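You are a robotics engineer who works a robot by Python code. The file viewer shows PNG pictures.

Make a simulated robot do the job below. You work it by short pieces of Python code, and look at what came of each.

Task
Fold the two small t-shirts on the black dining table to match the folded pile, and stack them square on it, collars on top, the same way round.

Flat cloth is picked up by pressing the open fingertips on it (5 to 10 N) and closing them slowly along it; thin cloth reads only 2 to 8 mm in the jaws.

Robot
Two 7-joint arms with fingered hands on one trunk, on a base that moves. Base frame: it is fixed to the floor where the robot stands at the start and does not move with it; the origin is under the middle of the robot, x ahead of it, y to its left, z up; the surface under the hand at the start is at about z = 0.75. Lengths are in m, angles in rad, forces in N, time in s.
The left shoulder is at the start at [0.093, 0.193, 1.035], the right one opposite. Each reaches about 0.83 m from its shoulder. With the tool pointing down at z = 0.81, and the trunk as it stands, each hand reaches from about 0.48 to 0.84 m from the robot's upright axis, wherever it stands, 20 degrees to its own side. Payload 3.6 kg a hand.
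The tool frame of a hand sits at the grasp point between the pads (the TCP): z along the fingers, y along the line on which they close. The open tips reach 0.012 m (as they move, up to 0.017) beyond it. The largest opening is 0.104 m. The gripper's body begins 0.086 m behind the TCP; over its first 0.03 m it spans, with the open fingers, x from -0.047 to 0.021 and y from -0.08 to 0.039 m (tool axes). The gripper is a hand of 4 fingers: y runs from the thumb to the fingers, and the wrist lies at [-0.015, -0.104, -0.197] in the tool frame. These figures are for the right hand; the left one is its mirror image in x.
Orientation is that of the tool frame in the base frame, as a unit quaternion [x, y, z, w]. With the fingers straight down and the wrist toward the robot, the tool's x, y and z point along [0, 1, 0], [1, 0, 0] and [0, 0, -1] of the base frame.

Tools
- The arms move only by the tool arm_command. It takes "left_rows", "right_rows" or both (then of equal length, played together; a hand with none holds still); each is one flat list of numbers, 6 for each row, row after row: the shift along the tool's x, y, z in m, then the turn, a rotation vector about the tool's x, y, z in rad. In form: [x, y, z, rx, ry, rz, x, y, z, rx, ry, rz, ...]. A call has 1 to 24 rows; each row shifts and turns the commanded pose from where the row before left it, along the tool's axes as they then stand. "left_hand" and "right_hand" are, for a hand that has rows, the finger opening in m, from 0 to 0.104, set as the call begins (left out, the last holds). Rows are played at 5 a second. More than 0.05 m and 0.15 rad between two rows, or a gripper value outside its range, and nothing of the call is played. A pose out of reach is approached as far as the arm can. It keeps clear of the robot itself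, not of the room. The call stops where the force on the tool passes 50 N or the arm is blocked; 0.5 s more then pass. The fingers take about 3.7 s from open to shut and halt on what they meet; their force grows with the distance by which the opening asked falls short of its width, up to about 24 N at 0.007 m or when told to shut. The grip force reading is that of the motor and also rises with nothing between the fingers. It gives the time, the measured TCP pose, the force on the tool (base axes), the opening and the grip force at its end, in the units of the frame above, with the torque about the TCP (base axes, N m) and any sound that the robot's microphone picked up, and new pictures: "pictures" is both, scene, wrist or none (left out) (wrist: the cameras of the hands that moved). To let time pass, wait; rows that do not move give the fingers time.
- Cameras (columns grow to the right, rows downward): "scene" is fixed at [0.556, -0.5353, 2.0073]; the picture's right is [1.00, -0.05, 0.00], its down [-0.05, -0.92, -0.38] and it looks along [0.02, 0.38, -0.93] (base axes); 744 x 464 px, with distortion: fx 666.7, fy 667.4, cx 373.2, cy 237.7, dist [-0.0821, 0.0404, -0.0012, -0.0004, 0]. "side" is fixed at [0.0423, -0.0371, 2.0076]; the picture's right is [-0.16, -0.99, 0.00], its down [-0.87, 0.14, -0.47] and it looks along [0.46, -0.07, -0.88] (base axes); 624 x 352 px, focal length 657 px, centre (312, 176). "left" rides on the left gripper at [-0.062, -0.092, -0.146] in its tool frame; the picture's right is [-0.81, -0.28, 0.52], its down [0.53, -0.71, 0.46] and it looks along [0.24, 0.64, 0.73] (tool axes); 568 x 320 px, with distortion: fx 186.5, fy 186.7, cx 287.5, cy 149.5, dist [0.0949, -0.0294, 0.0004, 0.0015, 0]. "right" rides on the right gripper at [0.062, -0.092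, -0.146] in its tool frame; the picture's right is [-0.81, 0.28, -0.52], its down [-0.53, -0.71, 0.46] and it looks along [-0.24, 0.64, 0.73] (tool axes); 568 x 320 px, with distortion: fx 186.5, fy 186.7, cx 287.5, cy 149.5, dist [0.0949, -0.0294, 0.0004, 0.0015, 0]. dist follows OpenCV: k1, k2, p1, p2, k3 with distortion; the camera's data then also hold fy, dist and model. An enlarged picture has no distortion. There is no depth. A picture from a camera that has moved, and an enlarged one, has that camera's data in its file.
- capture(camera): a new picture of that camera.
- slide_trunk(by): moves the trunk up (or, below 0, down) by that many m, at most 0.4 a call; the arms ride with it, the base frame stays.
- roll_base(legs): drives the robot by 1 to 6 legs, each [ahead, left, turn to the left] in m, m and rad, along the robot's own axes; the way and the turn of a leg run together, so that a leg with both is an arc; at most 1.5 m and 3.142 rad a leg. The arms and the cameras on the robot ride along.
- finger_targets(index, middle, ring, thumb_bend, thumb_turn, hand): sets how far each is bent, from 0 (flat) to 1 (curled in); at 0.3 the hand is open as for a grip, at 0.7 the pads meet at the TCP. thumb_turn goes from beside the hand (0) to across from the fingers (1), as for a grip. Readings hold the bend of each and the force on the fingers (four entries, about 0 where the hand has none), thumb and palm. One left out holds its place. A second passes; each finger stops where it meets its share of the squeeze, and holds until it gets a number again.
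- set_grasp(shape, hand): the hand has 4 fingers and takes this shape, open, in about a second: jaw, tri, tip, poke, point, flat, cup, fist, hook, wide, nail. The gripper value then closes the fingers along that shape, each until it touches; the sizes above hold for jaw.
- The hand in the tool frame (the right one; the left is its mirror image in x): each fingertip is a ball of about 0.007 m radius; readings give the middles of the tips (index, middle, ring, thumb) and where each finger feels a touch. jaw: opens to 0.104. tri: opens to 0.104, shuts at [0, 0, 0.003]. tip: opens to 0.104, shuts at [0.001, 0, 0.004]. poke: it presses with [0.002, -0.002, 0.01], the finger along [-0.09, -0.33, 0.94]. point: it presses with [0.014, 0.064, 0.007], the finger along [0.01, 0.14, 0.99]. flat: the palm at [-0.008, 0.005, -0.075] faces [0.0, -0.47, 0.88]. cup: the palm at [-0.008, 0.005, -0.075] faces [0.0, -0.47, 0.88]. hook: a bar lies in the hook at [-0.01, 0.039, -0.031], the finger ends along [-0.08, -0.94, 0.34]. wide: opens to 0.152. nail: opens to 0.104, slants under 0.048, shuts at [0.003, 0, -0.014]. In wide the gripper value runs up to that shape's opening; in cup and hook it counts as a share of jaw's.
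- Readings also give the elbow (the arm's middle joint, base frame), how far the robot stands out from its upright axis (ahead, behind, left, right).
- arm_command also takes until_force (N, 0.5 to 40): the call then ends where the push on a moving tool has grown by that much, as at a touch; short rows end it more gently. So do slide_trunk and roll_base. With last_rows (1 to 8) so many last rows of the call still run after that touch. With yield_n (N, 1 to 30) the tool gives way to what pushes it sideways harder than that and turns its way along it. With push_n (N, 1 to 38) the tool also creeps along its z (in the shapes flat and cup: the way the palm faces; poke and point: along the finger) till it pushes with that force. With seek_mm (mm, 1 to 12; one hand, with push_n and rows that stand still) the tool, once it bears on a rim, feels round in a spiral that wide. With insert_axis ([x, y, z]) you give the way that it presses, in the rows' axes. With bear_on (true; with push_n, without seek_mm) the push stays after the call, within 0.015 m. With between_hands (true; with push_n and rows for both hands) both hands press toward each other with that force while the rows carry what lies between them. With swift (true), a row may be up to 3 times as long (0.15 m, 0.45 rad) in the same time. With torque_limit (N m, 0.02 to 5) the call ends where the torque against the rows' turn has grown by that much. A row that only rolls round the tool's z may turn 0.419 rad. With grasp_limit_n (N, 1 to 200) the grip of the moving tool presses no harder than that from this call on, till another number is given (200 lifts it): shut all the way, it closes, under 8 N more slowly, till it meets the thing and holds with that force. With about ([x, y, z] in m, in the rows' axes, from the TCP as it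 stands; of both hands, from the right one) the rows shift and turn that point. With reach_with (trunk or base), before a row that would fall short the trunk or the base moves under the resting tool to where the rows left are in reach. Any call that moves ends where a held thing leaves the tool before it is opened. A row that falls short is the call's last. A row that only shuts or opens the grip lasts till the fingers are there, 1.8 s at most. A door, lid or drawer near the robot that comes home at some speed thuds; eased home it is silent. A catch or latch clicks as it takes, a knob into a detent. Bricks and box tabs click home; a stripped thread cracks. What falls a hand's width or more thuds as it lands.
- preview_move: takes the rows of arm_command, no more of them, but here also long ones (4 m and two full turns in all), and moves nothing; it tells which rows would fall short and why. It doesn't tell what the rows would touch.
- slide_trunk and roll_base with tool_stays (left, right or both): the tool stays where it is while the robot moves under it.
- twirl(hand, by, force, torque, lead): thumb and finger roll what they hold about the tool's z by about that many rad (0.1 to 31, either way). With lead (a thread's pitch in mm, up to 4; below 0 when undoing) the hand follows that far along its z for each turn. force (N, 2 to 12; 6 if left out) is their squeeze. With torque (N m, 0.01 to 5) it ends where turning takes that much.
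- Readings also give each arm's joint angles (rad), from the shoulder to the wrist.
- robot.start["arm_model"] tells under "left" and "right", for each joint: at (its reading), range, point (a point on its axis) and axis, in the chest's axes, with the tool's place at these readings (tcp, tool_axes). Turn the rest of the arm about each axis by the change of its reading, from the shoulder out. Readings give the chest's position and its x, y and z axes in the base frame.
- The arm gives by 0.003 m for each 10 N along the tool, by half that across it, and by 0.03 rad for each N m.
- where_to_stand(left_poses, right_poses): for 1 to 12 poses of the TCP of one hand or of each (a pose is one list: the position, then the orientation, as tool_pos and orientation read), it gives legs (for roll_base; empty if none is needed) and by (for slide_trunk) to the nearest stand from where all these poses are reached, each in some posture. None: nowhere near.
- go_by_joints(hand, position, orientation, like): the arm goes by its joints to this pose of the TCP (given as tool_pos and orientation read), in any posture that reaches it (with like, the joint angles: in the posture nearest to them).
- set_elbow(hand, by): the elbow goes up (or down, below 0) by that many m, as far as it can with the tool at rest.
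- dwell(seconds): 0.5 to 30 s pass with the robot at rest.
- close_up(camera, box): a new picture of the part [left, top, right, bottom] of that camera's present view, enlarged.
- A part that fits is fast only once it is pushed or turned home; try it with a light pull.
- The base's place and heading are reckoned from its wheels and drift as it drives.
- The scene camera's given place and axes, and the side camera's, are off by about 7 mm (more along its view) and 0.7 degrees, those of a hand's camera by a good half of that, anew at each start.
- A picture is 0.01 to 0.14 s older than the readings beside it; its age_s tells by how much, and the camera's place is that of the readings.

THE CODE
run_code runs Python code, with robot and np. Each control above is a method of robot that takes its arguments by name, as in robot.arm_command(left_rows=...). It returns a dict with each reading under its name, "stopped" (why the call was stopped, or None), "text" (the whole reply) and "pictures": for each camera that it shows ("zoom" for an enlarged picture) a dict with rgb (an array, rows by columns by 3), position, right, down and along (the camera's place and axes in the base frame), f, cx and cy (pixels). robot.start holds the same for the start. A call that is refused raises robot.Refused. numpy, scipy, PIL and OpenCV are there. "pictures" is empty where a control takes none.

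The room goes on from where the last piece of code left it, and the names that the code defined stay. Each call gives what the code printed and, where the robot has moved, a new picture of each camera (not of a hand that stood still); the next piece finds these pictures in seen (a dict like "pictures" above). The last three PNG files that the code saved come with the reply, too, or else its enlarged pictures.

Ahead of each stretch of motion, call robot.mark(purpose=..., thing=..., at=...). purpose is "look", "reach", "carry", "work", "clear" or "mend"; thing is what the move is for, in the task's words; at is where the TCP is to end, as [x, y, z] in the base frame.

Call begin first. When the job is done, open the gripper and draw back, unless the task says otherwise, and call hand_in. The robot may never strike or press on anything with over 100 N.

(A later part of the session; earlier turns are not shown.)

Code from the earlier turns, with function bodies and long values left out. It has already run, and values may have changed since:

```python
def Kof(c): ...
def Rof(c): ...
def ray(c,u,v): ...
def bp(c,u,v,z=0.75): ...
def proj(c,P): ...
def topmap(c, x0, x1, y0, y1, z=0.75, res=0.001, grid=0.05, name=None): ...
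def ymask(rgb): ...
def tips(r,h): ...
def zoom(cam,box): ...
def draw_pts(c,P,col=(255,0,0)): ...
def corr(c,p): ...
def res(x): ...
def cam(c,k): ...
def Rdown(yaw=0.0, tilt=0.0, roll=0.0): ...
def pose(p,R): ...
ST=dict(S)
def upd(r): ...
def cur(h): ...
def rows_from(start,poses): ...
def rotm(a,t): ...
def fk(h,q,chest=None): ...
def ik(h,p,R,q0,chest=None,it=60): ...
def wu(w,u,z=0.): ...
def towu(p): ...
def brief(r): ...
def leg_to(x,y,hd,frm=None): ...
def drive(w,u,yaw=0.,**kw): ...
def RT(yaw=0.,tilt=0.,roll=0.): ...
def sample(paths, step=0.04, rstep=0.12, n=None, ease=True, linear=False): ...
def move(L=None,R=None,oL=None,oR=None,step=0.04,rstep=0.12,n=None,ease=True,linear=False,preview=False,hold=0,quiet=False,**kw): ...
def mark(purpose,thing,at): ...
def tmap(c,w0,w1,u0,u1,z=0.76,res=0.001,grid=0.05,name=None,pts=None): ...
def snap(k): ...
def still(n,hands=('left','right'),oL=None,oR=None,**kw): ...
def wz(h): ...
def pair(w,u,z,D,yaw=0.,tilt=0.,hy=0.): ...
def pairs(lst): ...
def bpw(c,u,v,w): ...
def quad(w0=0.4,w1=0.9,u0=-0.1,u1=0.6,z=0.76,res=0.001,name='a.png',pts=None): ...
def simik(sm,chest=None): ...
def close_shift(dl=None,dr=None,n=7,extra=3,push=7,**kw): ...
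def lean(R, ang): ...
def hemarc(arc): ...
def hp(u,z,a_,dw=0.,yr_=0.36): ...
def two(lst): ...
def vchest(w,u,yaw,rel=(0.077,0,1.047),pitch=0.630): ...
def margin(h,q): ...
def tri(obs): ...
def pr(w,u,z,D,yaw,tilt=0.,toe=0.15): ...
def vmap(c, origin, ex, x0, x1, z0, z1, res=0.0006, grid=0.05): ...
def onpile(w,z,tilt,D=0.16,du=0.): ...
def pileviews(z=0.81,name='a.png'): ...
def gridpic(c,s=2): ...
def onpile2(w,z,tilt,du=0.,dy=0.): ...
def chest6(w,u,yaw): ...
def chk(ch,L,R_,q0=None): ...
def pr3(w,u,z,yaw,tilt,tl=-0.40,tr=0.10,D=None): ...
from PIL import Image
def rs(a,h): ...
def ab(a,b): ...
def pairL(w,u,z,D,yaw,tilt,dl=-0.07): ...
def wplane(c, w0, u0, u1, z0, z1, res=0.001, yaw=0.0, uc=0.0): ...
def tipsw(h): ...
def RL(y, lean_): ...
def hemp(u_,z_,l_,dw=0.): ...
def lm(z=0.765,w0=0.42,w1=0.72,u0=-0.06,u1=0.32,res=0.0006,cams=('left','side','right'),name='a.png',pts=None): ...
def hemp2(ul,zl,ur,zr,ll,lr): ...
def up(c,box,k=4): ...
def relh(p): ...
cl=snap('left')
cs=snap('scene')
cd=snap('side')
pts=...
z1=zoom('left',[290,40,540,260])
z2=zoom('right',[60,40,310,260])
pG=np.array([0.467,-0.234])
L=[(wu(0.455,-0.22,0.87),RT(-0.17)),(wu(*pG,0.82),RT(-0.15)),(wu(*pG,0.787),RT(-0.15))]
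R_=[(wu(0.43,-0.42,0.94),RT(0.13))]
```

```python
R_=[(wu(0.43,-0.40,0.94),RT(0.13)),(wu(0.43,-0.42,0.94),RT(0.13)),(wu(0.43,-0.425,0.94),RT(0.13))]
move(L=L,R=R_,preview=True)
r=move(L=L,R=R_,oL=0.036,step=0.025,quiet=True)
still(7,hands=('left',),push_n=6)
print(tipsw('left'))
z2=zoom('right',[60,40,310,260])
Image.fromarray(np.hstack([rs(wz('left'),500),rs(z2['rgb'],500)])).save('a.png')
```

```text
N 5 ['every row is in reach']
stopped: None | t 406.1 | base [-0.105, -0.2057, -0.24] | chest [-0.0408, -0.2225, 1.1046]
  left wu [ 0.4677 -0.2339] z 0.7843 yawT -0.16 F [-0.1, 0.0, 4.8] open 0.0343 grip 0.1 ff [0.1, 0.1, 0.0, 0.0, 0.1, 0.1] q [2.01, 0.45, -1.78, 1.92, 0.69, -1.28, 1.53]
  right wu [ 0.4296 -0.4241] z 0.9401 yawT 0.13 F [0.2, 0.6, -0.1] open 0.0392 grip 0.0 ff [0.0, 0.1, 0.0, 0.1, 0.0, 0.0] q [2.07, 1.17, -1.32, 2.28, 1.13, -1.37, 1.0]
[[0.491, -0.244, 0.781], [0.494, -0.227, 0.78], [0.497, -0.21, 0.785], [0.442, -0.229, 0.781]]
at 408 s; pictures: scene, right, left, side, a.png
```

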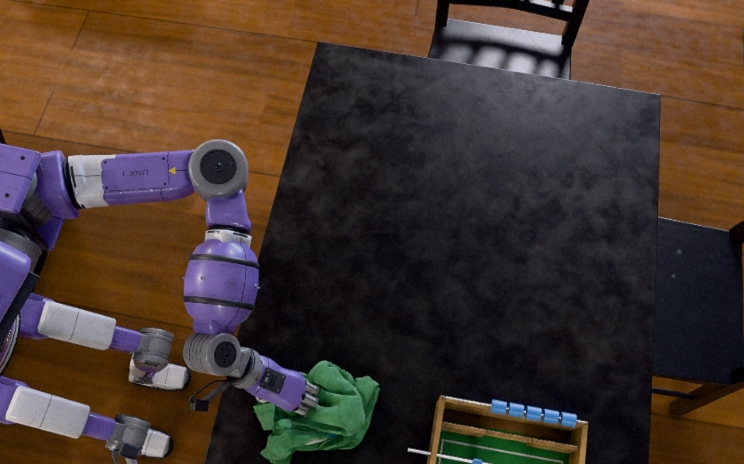

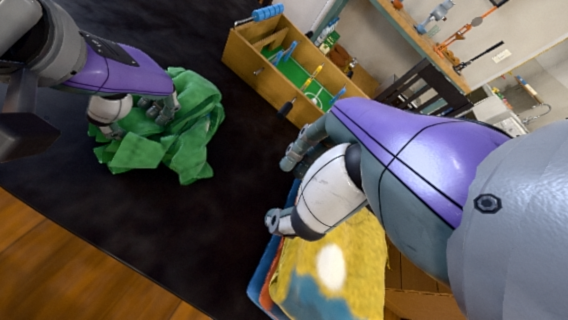

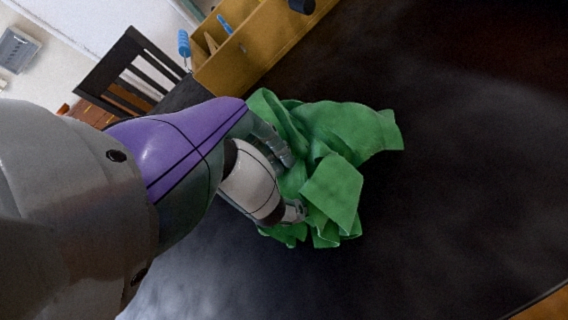

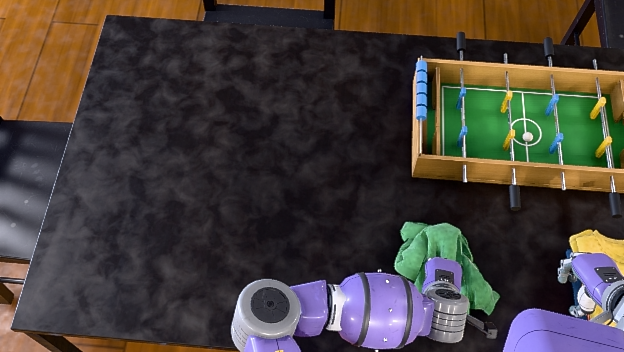

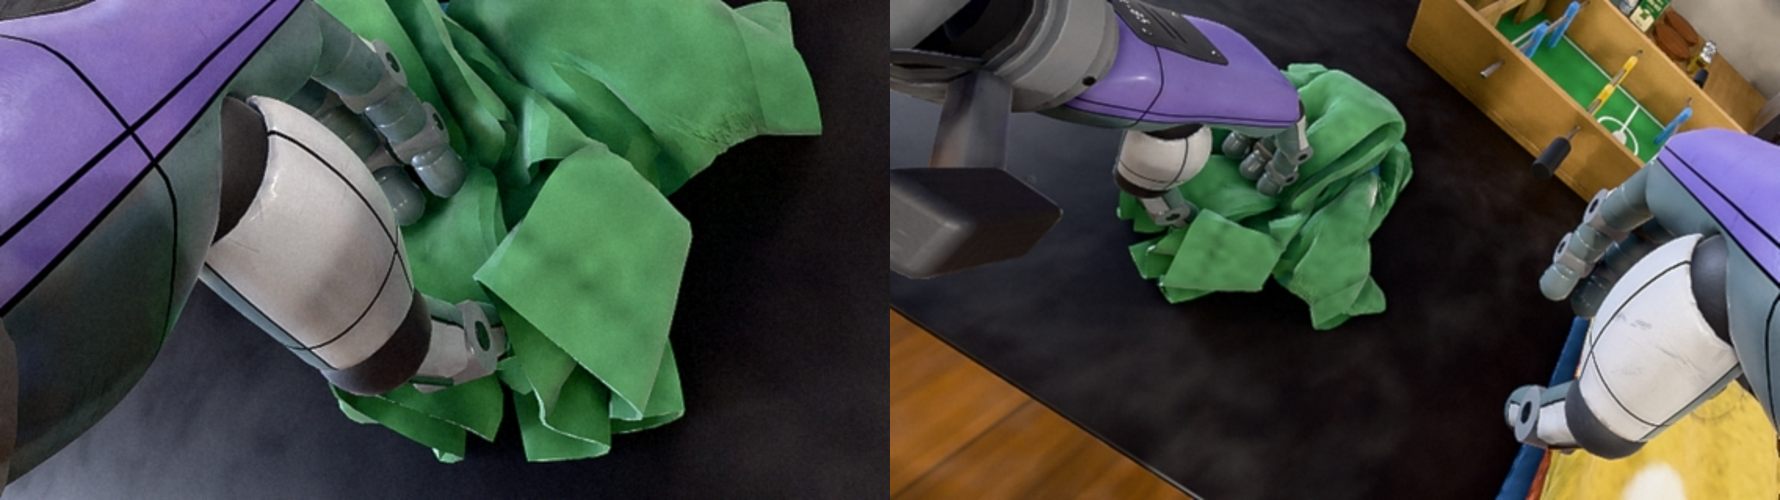

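```python
still(3,hands=('left',),oL=0,push_n=5)
print(ST['left_fingertips'])
mark('work','green t-shirt',wu(0.55,0.05,0.95))
r=move(L=[(wu(0.468,-0.232,0.82),RT(-0.15)),(wu(0.49,-0.19,0.89),RT(-0.15,0.1))],step=0.025)
z2=zoom('right',[60,20,310,240])
Image.fromarray(np.hstack([rs(zoom('left',[220,100,480,320])['rgb'],520),rs(z2['rgb'],520)])).save('a.png')
```

```text
stopped: None | t 414.7 | base [-0.105, -0.2057, -0.239] | chest [-0.0407, -0.2224, 1.1046]
  left wu [ 0.4673 -0.2335] z 0.7775 yawT -0.16 F [0.0, 1.0, 4.8] open 0.0 grip 23.9 ff [0.0, 0.0, 0.1, 0.0, 0.1, 0.0] q [2.0, 0.44, -1.79, 1.91, 0.68, -1.27, 1.53]
  right wu [ 0.4296 -0.4241] z 0.9401 yawT 0.13 F [0.3, 0.5, 0.0] open 0.0392 grip 0.1 ff [0.0, 0.1, 0.0, 0.1, 0.1, 0.0] q [2.07, 1.17, -1.32, 2.28, 1.13, -1.37, 1.0]
[[-0.0059, 0.0028, 0.0039], [0.0088, 0.0025, 0.0034], [0.0278, -0.0004, 0.0], [0.0006, -0.0096, 0.0041]]
stopped: None | t 416.4 | base [-0.105, -0.2057, -0.24] | chest [-0.0404, -0.2225, 1.104]
  left wu [ 0.4892 -0.19  ] z 0.8889 yawT -0.14 F [-0.3, -0.1, -0.1] open 0.0 grip 24.4 ff [0.0, 0.0, 0.1, 0.0, 0.1, 0.0] q [2.17, 0.62, -1.66, 2.05, 0.82, -1.32, 1.42]
  right wu [ 0.4298 -0.4241] z 0.94 yawT 0.13 F [0.2, 0.4, 0.0] open 0.0392 grip 0.1 ff [0.1, 0.0, 0.0, 0.0, 0.0, 0.0] q [2.07, 1.17, -1.32, 2.28, 1.13, -1.37, 1.0]
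at 417 s; pictures: scene, left, side, a.png
```

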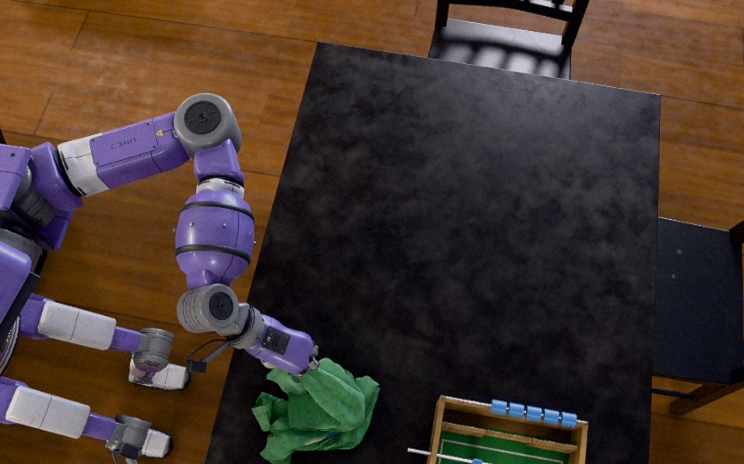

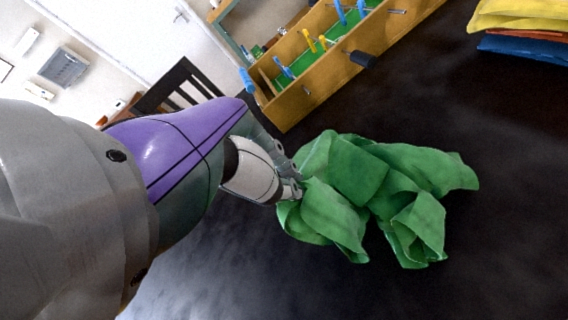

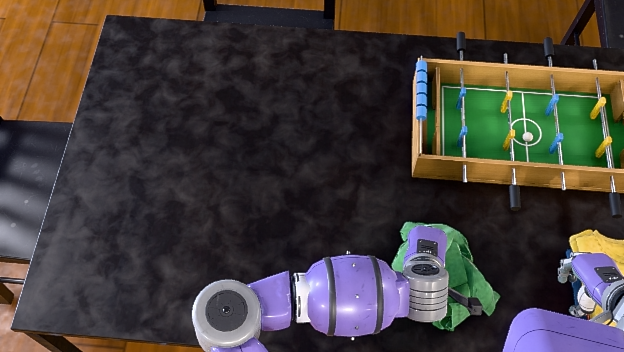

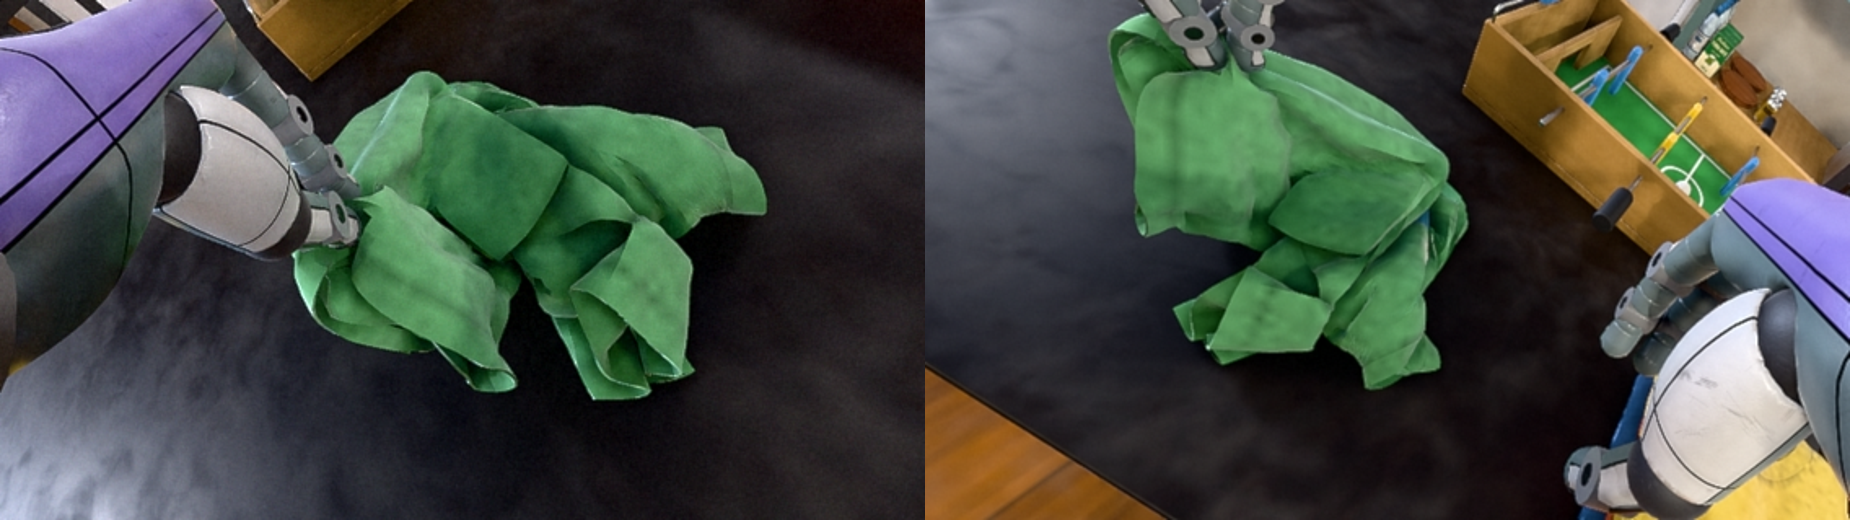

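```python
L=[(wu(0.54,-0.08,0.97),RT(-0.15,0.15)),(wu(0.56,0.04,0.95),RT(-0.1,0.15)),(wu(0.56,0.115,0.87),RT(-0.05,0.1))]
move(L=L,preview=True)
r=move(L=L,step=0.035)
lm(z=0.775,w0=0.34,w1=0.72,u0=-0.42,u1=0.2,res=0.001,cams=('side','right','scene'),name='c.png')
Image.fromarray(rs(zoom('right',[20,20,290,240])['rgb'],800)).save('a.png')
```

```text
N 11 ['every row is in reach']
stopped: None | t 420.2 | base [-0.105, -0.2057, -0.239] | chest [-0.0405, -0.2226, 1.1047]
  left wu [0.5595 0.1155] z 0.8694 yawT -0.05 F [-0.6, -0.4, -0.1] open 0.0 grip 24.3 ff [0.0, 0.1, 0.1, 0.0, 0.0, 0.1] q [2.13, 1.2, -1.68, 1.7, 1.12, -0.81, 0.64]
  right wu [ 0.4298 -0.4241] z 0.9399 yawT 0.13 F [0.3, 0.4, 0.2] open 0.0392 grip 0.0 ff [0.0, 0.1, 0.0, 0.1, 0.0, 0.1] q [2.07, 1.17, -1.32, 2.28, 1.13, -1.37, 1.0]
at 420 s; pictures: scene, left, side, c.png, a.png
```

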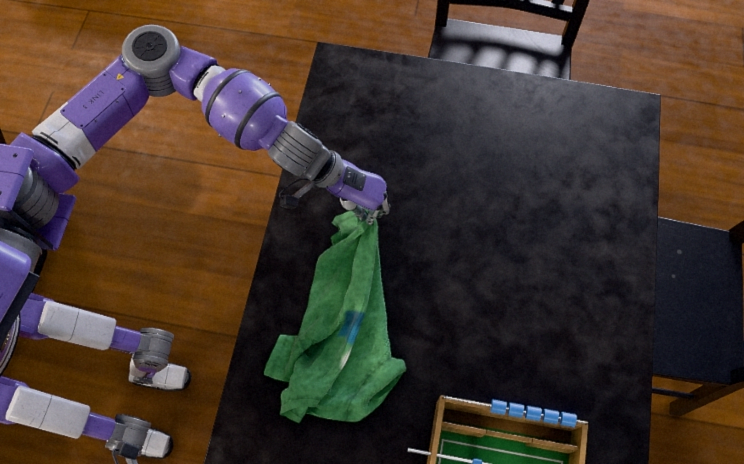

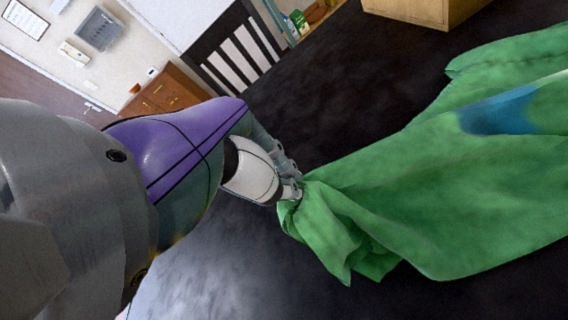

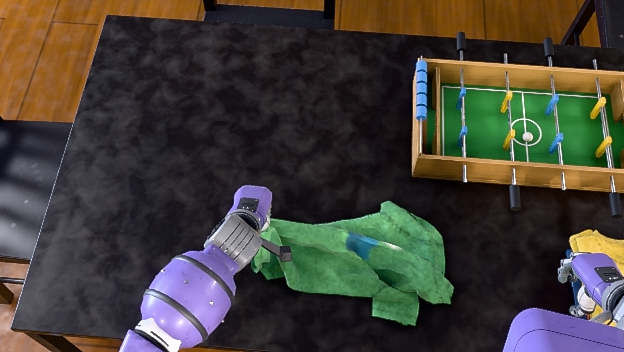

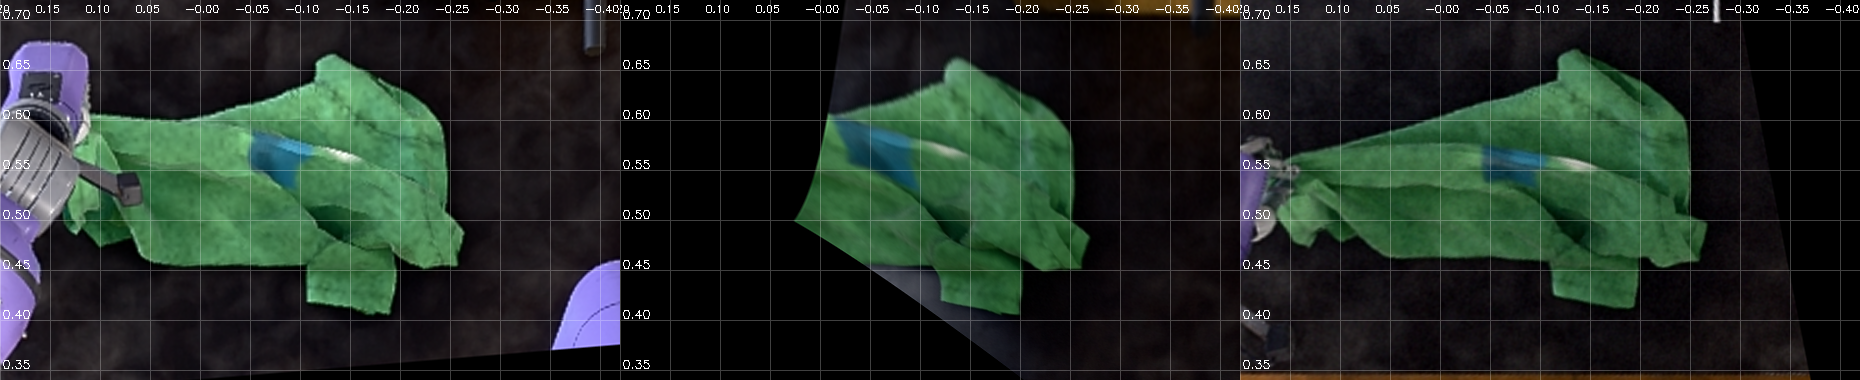

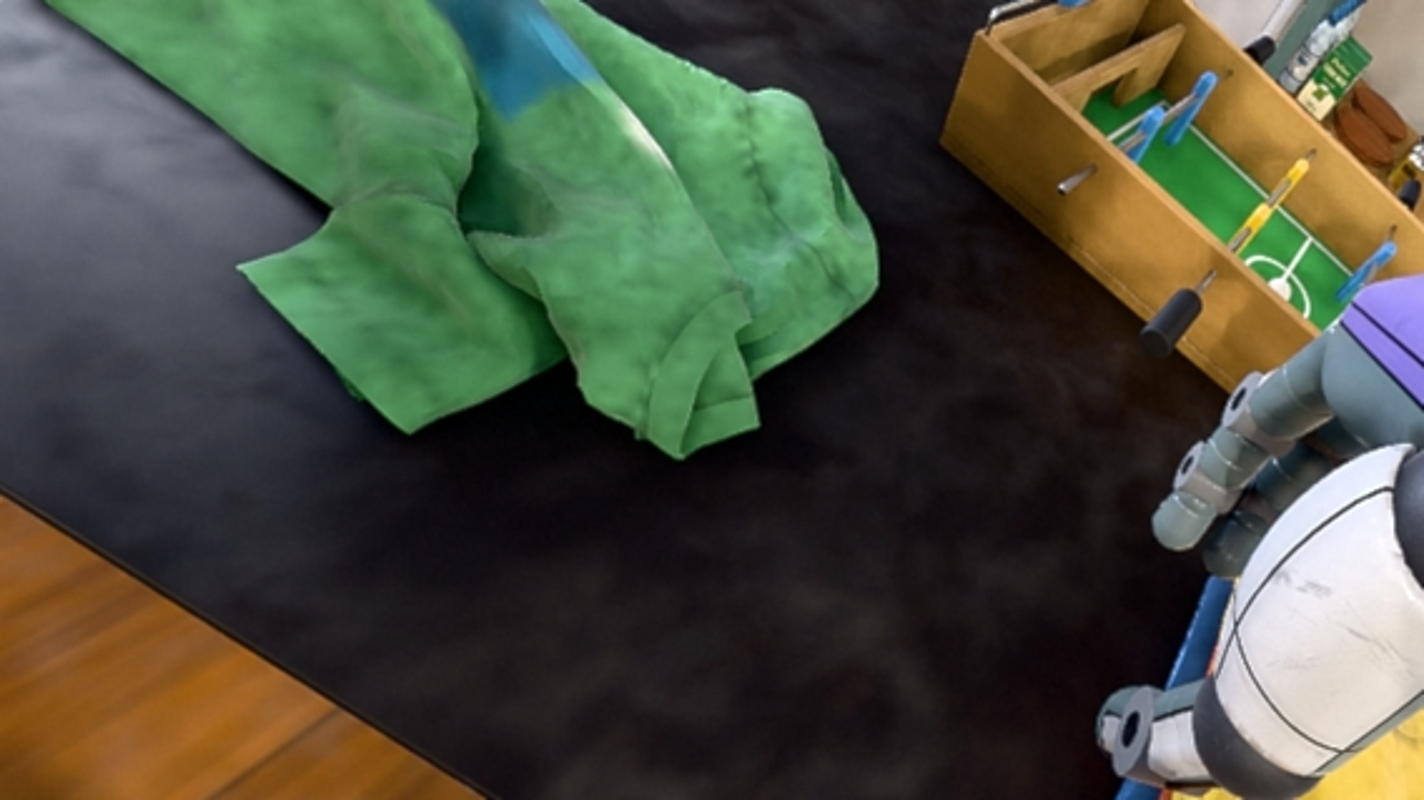

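```python
pS=np.array([0.481,-0.222])
mark('reach','green t-shirt',wu(*pS,0.77))
R_=[(wu(0.465,-0.28,0.86),RT(0.05)),(wu(*pS,0.81),RT(-0.05)),(wu(*pS,0.785),RT(-0.05))]
move(R=R_,preview=True)
r=move(R=R_,oR=0.034,step=0.035,quiet=True)
still(6,hands=('right',),push_n=6)
print(tipsw('right'))
Image.fromarray(rs(zoom('right',[120,100,380,320])['rgb'],700)).save('a.png')
```

```text
N 8 ['every row is in reach']
stopped: None | t 425.0 | base [-0.105, -0.2057, -0.24] | chest [-0.0404, -0.2226, 1.1039]
  left wu [0.5601 0.115 ] z 0.8694 yawT -0.05 F [0.1, -0.8, -0.3] open 0.0 grip 23.9 ff [0.1, 0.0, 0.1, 0.1, 0.1, 0.0] q [2.13, 1.2, -1.67, 1.7, 1.12, -0.81, 0.64]
  right wu [ 0.4813 -0.2216] z 0.774 yawT -0.05 F [0.5, 0.0, 1.1] open 0.0347 grip 0.1 ff [0.0, 0.0, 0.0, 0.1, 0.0, 0.0] q [1.8, 0.4, -1.57, 1.84, 0.58, -1.49, 1.53]
[[0.506, -0.217, 0.77], [0.505, -0.234, 0.77], [0.505, -0.251, 0.774], [0.456, -0.221, 0.771]]
at 425 s; pictures: scene, right, side, a.png
```

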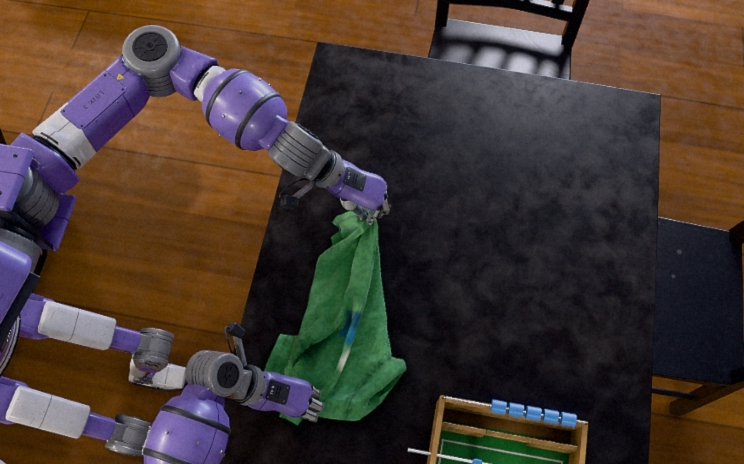

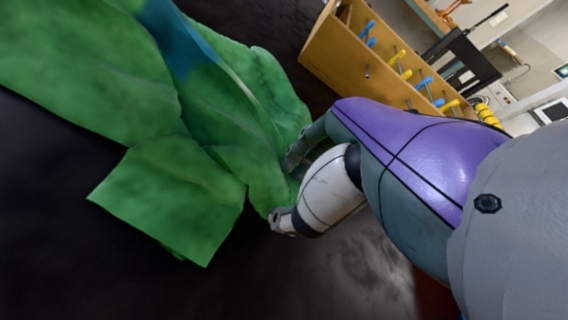

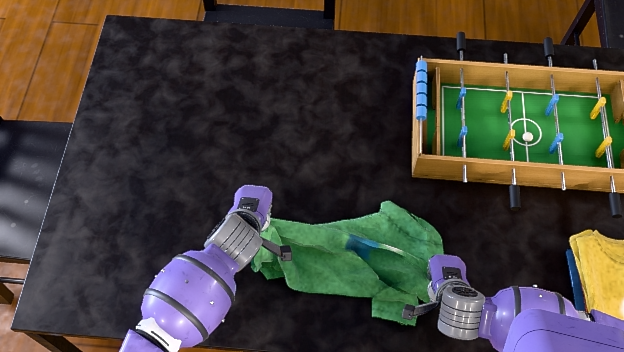

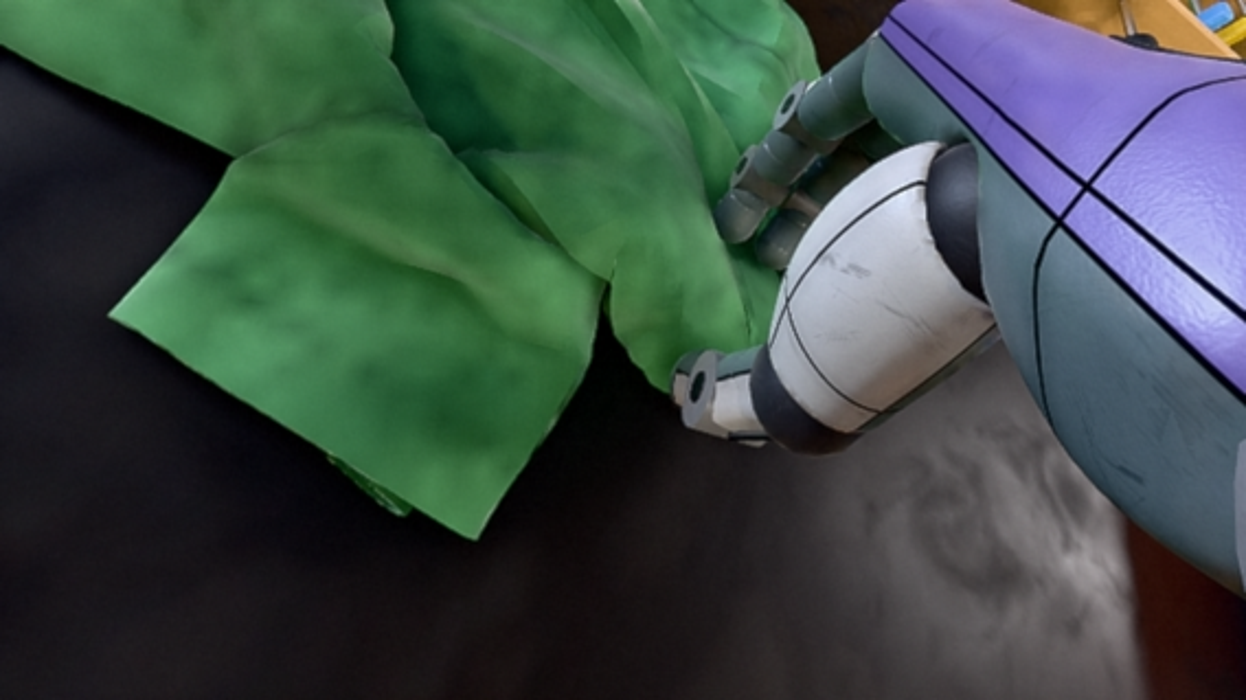

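```python
r=move(R=[(wu(0.480,-0.222,0.792),RT(-0.05)),(wu(0.466,-0.222,0.790),RT(-0.05)),(wu(0.465,-0.222,0.775),RT(-0.05))],step=0.015,quiet=True)
still(5,hands=('right',),push_n=7)
a1=zoom('right',[120,100,380,320])['rgb']
close_shift(None,0.014,n=7)
Image.fromarray(np.hstack([rs(a1,520),rs(zoom('right',[120,100,380,320])['rgb'],520)])).save('a.png')
```

```text
stopped: None | t 428.0 | base [-0.105, -0.2057, -0.24] | chest [-0.0407, -0.2225, 1.104]
  left wu [0.5598 0.115 ] z 0.8696 yawT -0.05 F [0.2, -0.5, -0.4] open 0.0 grip 24.0 ff [0.1, 0.1, 0.0, 0.0, 0.0, 0.0] q [2.13, 1.2, -1.67, 1.7, 1.12, -0.81, 0.64]
  right wu [ 0.4655 -0.2223] z 0.7694 yawT -0.05 F [0.1, 0.2, 5.5] open 0.0333 grip 0.0 ff [0.0, 0.0, 0.1, 0.0, 0.0, 0.0] q [1.78, 0.41, -1.57, 1.89, 0.55, -1.52, 1.56]
stopped: None | t 431.5 | base [-0.105, -0.2057, -0.239] | chest [-0.0408, -0.2224, 1.1039]
  left wu [0.5597 0.1151] z 0.8697 yawT -0.05 F [0.0, -0.5, -0.1] open 0.0 grip 23.5 ff [0.1, 0.1, 0.1, 0.1, 0.0, 0.0] q [2.13, 1.2, -1.67, 1.7, 1.12, -0.81, 0.64]
  right wu [ 0.4789 -0.2217] z 0.7696 yawT -0.05 F [0.7, 1.8, 6.4] open 0.0 grip 24.4 ff [0.1, 0.1, 0.0, 0.1, 0.1, 0.1] q [1.78, 0.4, -1.56, 1.84, 0.56, -1.49, 1.52]
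left [[-0.0059, 0.0028, 0.0039], [0.0088, 0.0025, 0.0034], [0.0278, -0.0004, 0.0], [0.0006, -0.0096, 0.0041]]
right [[0.0078, 0.0082, 0.0047], [-0.0122, 0.0005, 0.003], [-0.0284, 0.0002, 0.0008], [0.0007, -0.0064, 0.0039]]
at 432 s; pictures: scene, right, side, a.png
```

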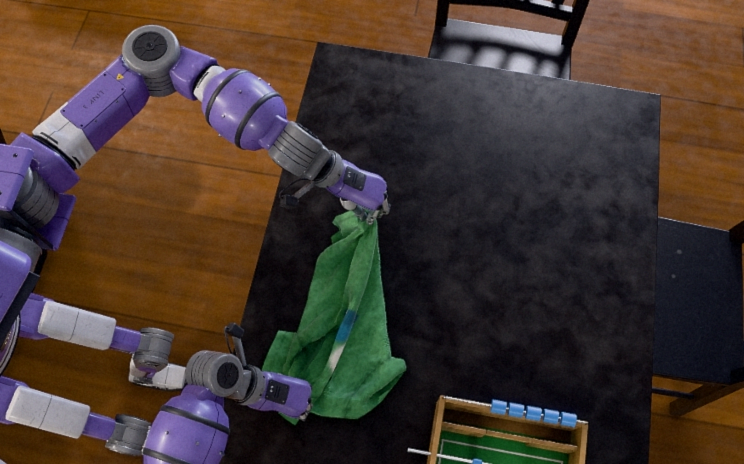

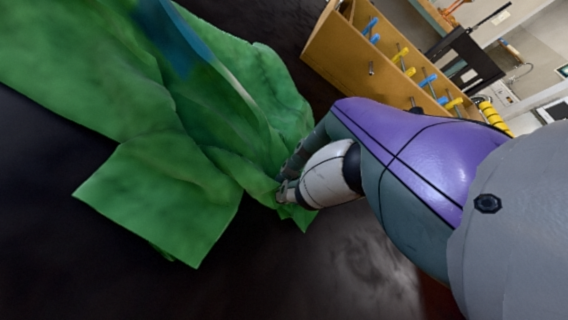

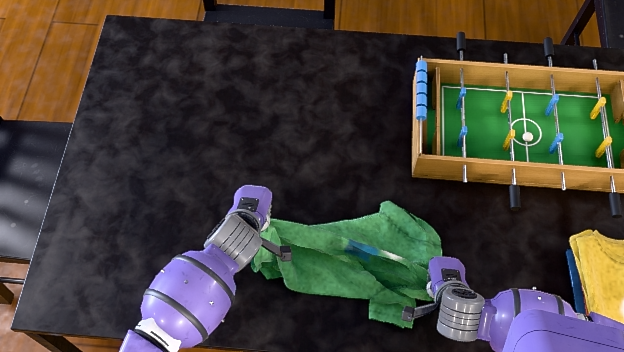

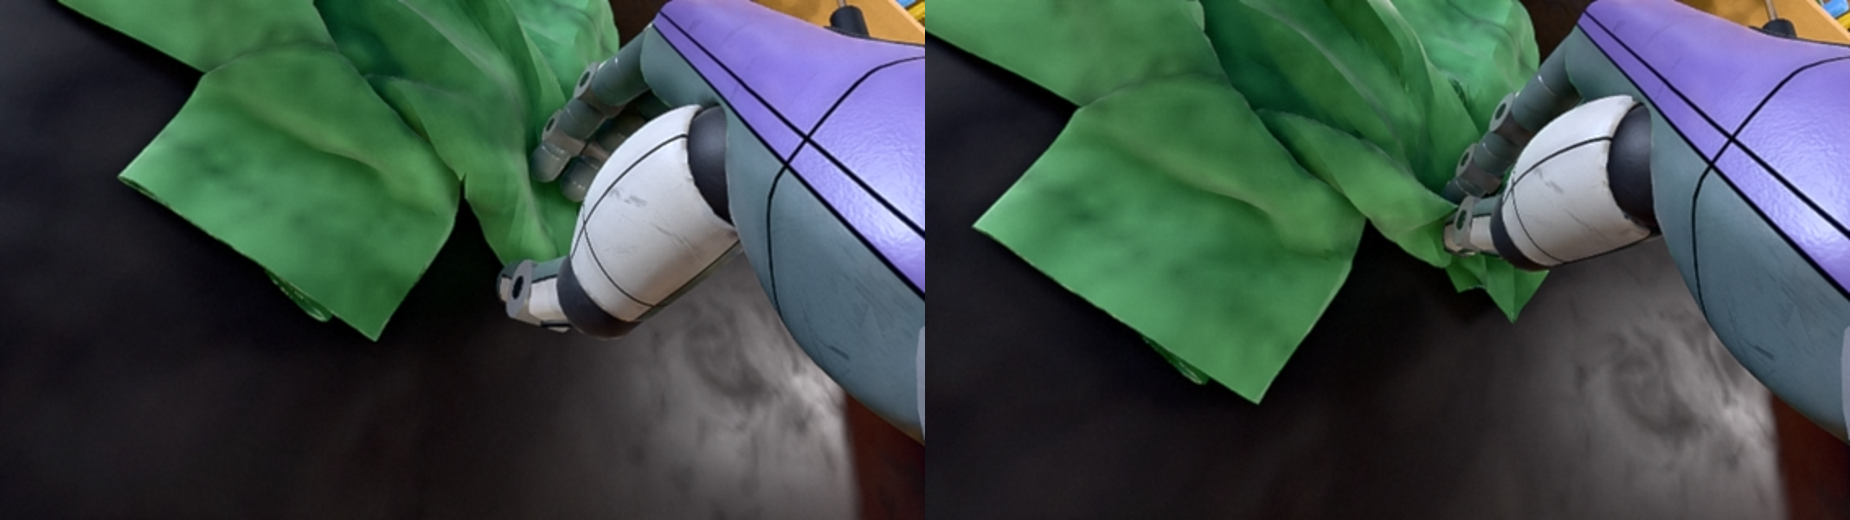

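```python
Dg=0.36
mark('work','green t-shirt',wu(0.55,-0.18,1.19))
L=[(wu(0.557,0.118,0.90),RT(-0.05,0.12)),(wu(0.55,0.09,1.02),RT(-0.07,0.25)),(wu(0.57,0.0,1.19),RT(-0.05,0.45))]
R_=[(wu(0.482,-0.222,0.83),RT(-0.05,0.03)),(wu(0.515,-0.266,1.0),RT(-0.02,0.22)),(wu(0.57,-0.36,1.19),RT(0.05,0.45))]
sm=move(L=L,R=R_,preview=True,step=0.035)
print([round(float(np.linalg.norm(a[0]-b[0])),3) for a,b in zip(sm['left'],sm['right'])])
r=move(L=L,R=R_,step=0.035)
ims=[wplane(snap(k),0.57,-0.48,0.14,0.74,1.25) for k in('side','left','right')]
Image.fromarray(np.hstack(ims)).save('a.png')
```

```text
N 16 ['every row is in reach']
[0.359, 0.356, 0.353, 0.352, 0.352, 0.354, 0.356, 0.358, 0.36, 0.361, 0.362, 0.362, 0.362, 0.361, 0.36, 0.36]
stopped: None | t 435.5 | base [-0.105, -0.2057, -0.239] | chest [-0.0404, -0.2226, 1.1046]
  left wu [5.705e-01 5.000e-04] z 1.1897 yawT -0.05 F [-0.1, -0.4, -0.6] open 0.0 grip 23.9 ff [0.1, 0.0, 0.0, 0.0, 0.1, 0.1] q [2.59, 0.96, -1.41, 1.74, 1.17, -1.24, 0.79]
  right wu [ 0.5732 -0.3618] z 1.186 yawT 0.05 F [0.3, 0.6, -0.2] open 0.0 grip 24.4 ff [0.1, 0.0, 0.1, 0.0, 0.1, 0.0] q [2.37, 0.69, -1.11, 1.74, 0.95, -1.49, 0.89]
at 436 s; pictures: scene, right, left, side, a.png
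```

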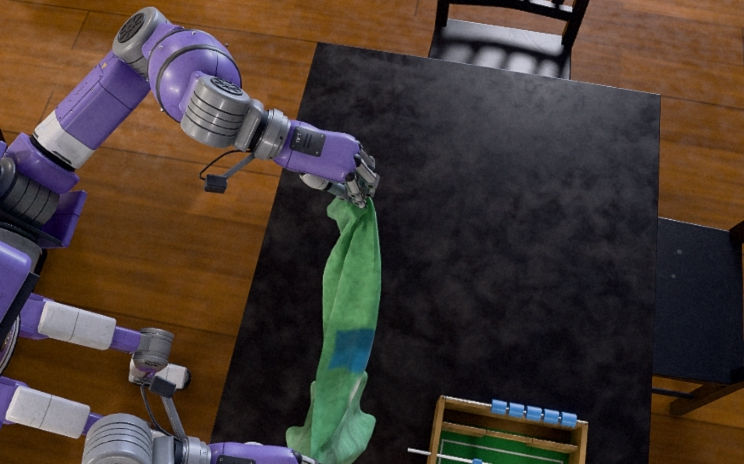

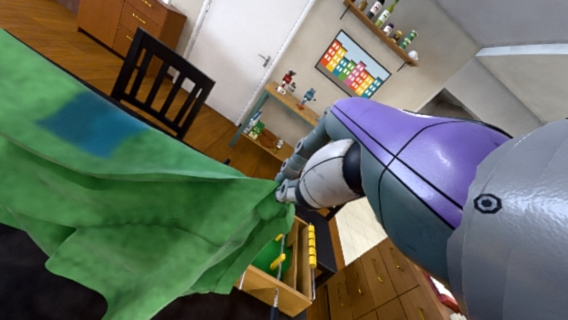

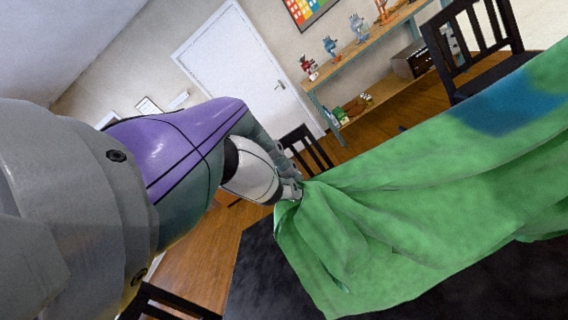

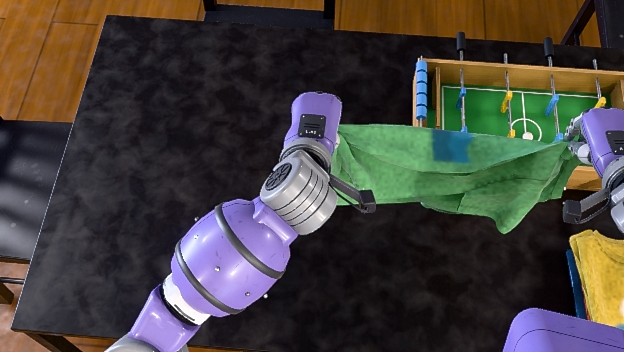

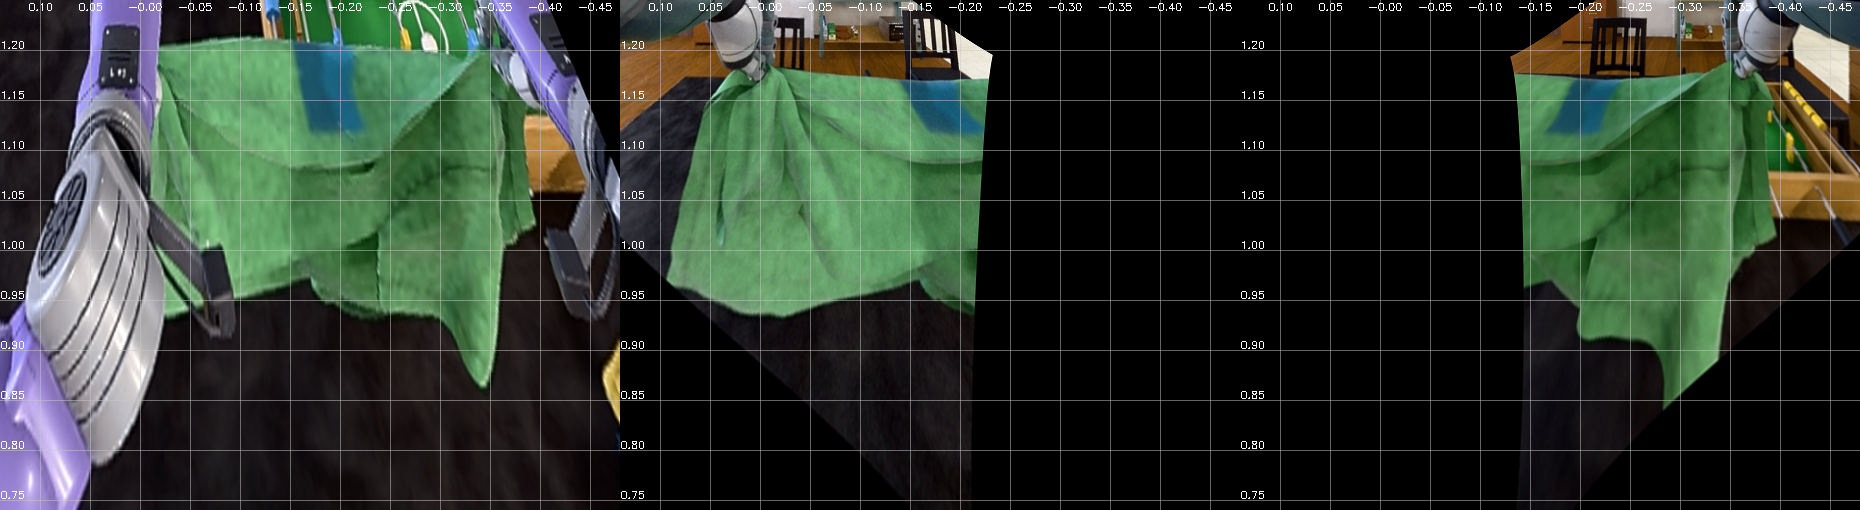

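```python
mark('carry','green t-shirt',wu(0.48,0.25,0.78))
drive(0.06,0.235,0.0)
Dg=0.361; uc=0.25
def pairG(w,u,z,tilt,yaw=0.): 
    a,b=pair(w,u,z,Dg,yaw,tilt); return (a[0],RT(yaw-0.05,tilt)),(b[0],RT(yaw+0.05,tilt))
P=two([pairG(0.79,uc+0.01,1.15,0.55),pairG(0.82,uc,1.10,0.55),pairG(0.79,uc,1.06,0.52),pairG(0.66,uc,0.945,0.35),pairG(0.53,uc,0.82,0.15),pairG(0.485,uc,0.780,0.03)])
move(**P,preview=True)
r=move(**P,step=0.035)
quad(0.38,0.9,-0.1,0.6,res=0.001,z=0.765)
```

```text
stopped: None | t 441.0 | base [0.1143, 0.2101, -0.251] | chest [0.1779, 0.1959, 1.1046]
  left wu [0.6843 0.4565] z 1.1897 yawT -0.06 F [0.0, -0.8, -0.5] open 0.0 grip 24.2 ff [0.0, 0.0, 0.0, 0.0, 0.0, 0.0] q [2.59, 0.96, -1.41, 1.74, 1.17, -1.24, 0.79]
  right wu [0.6845 0.0939] z 1.1855 yawT 0.04 F [0.3, 0.9, -0.1] open 0.0 grip 24.3 ff [0.1, 0.0, 0.0, 0.0, 0.0, 0.0] q [2.37, 0.69, -1.11, 1.75, 0.94, -1.49, 0.89]
N 19 ['every row is in reach']
stopped: None | t 446.6 | base [0.1144, 0.2102, -0.251] | chest [0.1779, 0.1958, 1.1037]
  left wu [0.4849 0.43  ] z 0.7799 yawT -0.05 F [0.3, -0.1, 0.0] open 0.0 grip 24.0 ff [0.0, 0.0, 0.0, 0.1, 0.1, 0.1] q [1.83, 1.23, -1.75, 2.44, 0.44, -1.19, 1.44]
  right wu [0.4837 0.0693] z 0.7801 yawT 0.05 F [0.2, 0.5, 0.3] open 0.0 grip 3.0 ff [0.0, 0.0, 0.0, 0.0, 0.0, 0.1] q [1.56, 1.09, -1.44, 2.44, 0.44, -1.36, 1.38]
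at 447 s; pictures: scene, right, left, side, a.png
```

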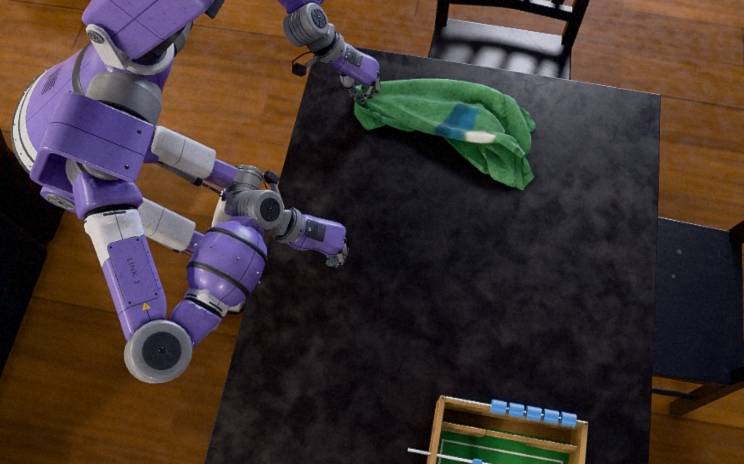

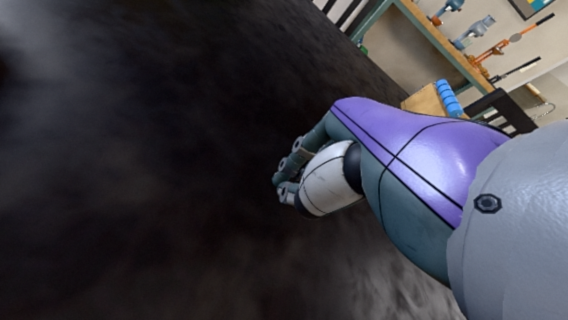

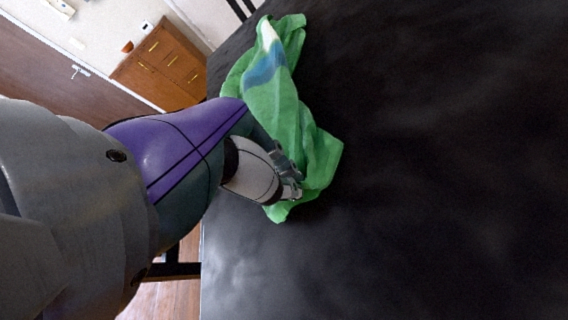

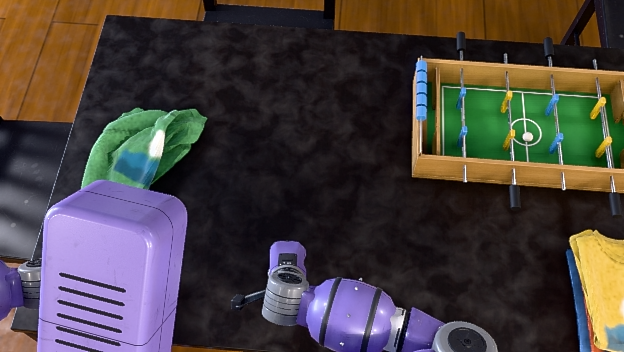

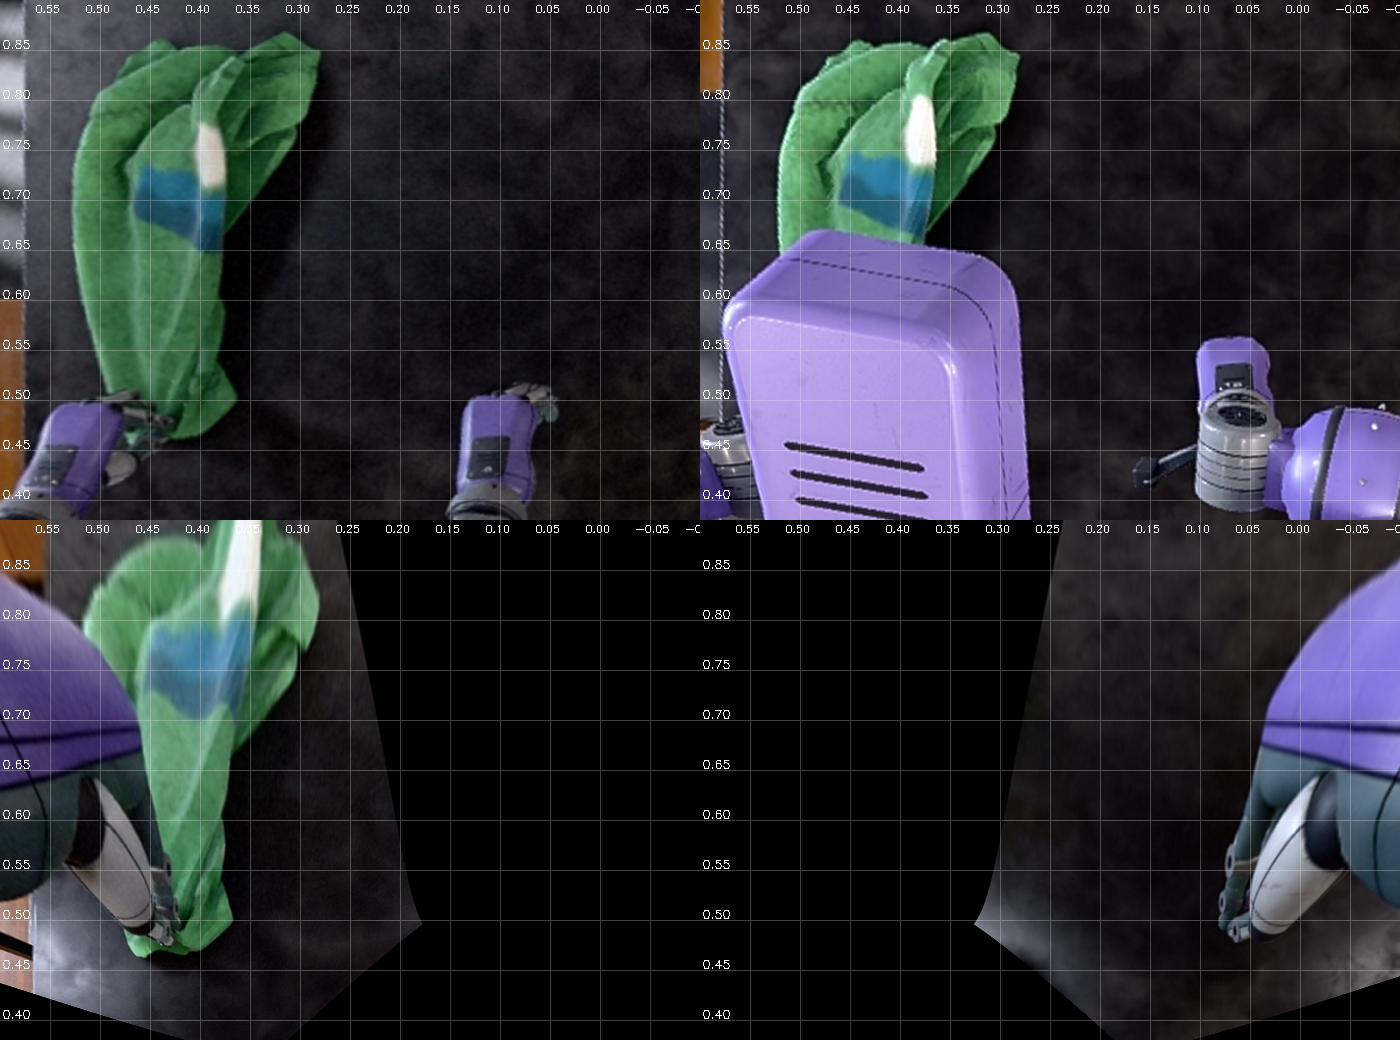

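```python
z1=zoom('scene',[340,60,550,200]); z2=zoom('side',[70,90,230,200]); z3=zoom('left',[190,0,370,240])
Image.fromarray(rs(z1['rgb'],900)).save('a.png'); Image.fromarray(rs(z2['rgb'],800)).save('b.png'); Image.fromarray(rs(z3['rgb'],900)).save('c.png')
```

```text
at 447 s; pictures: a.png, b.png, c.png
```

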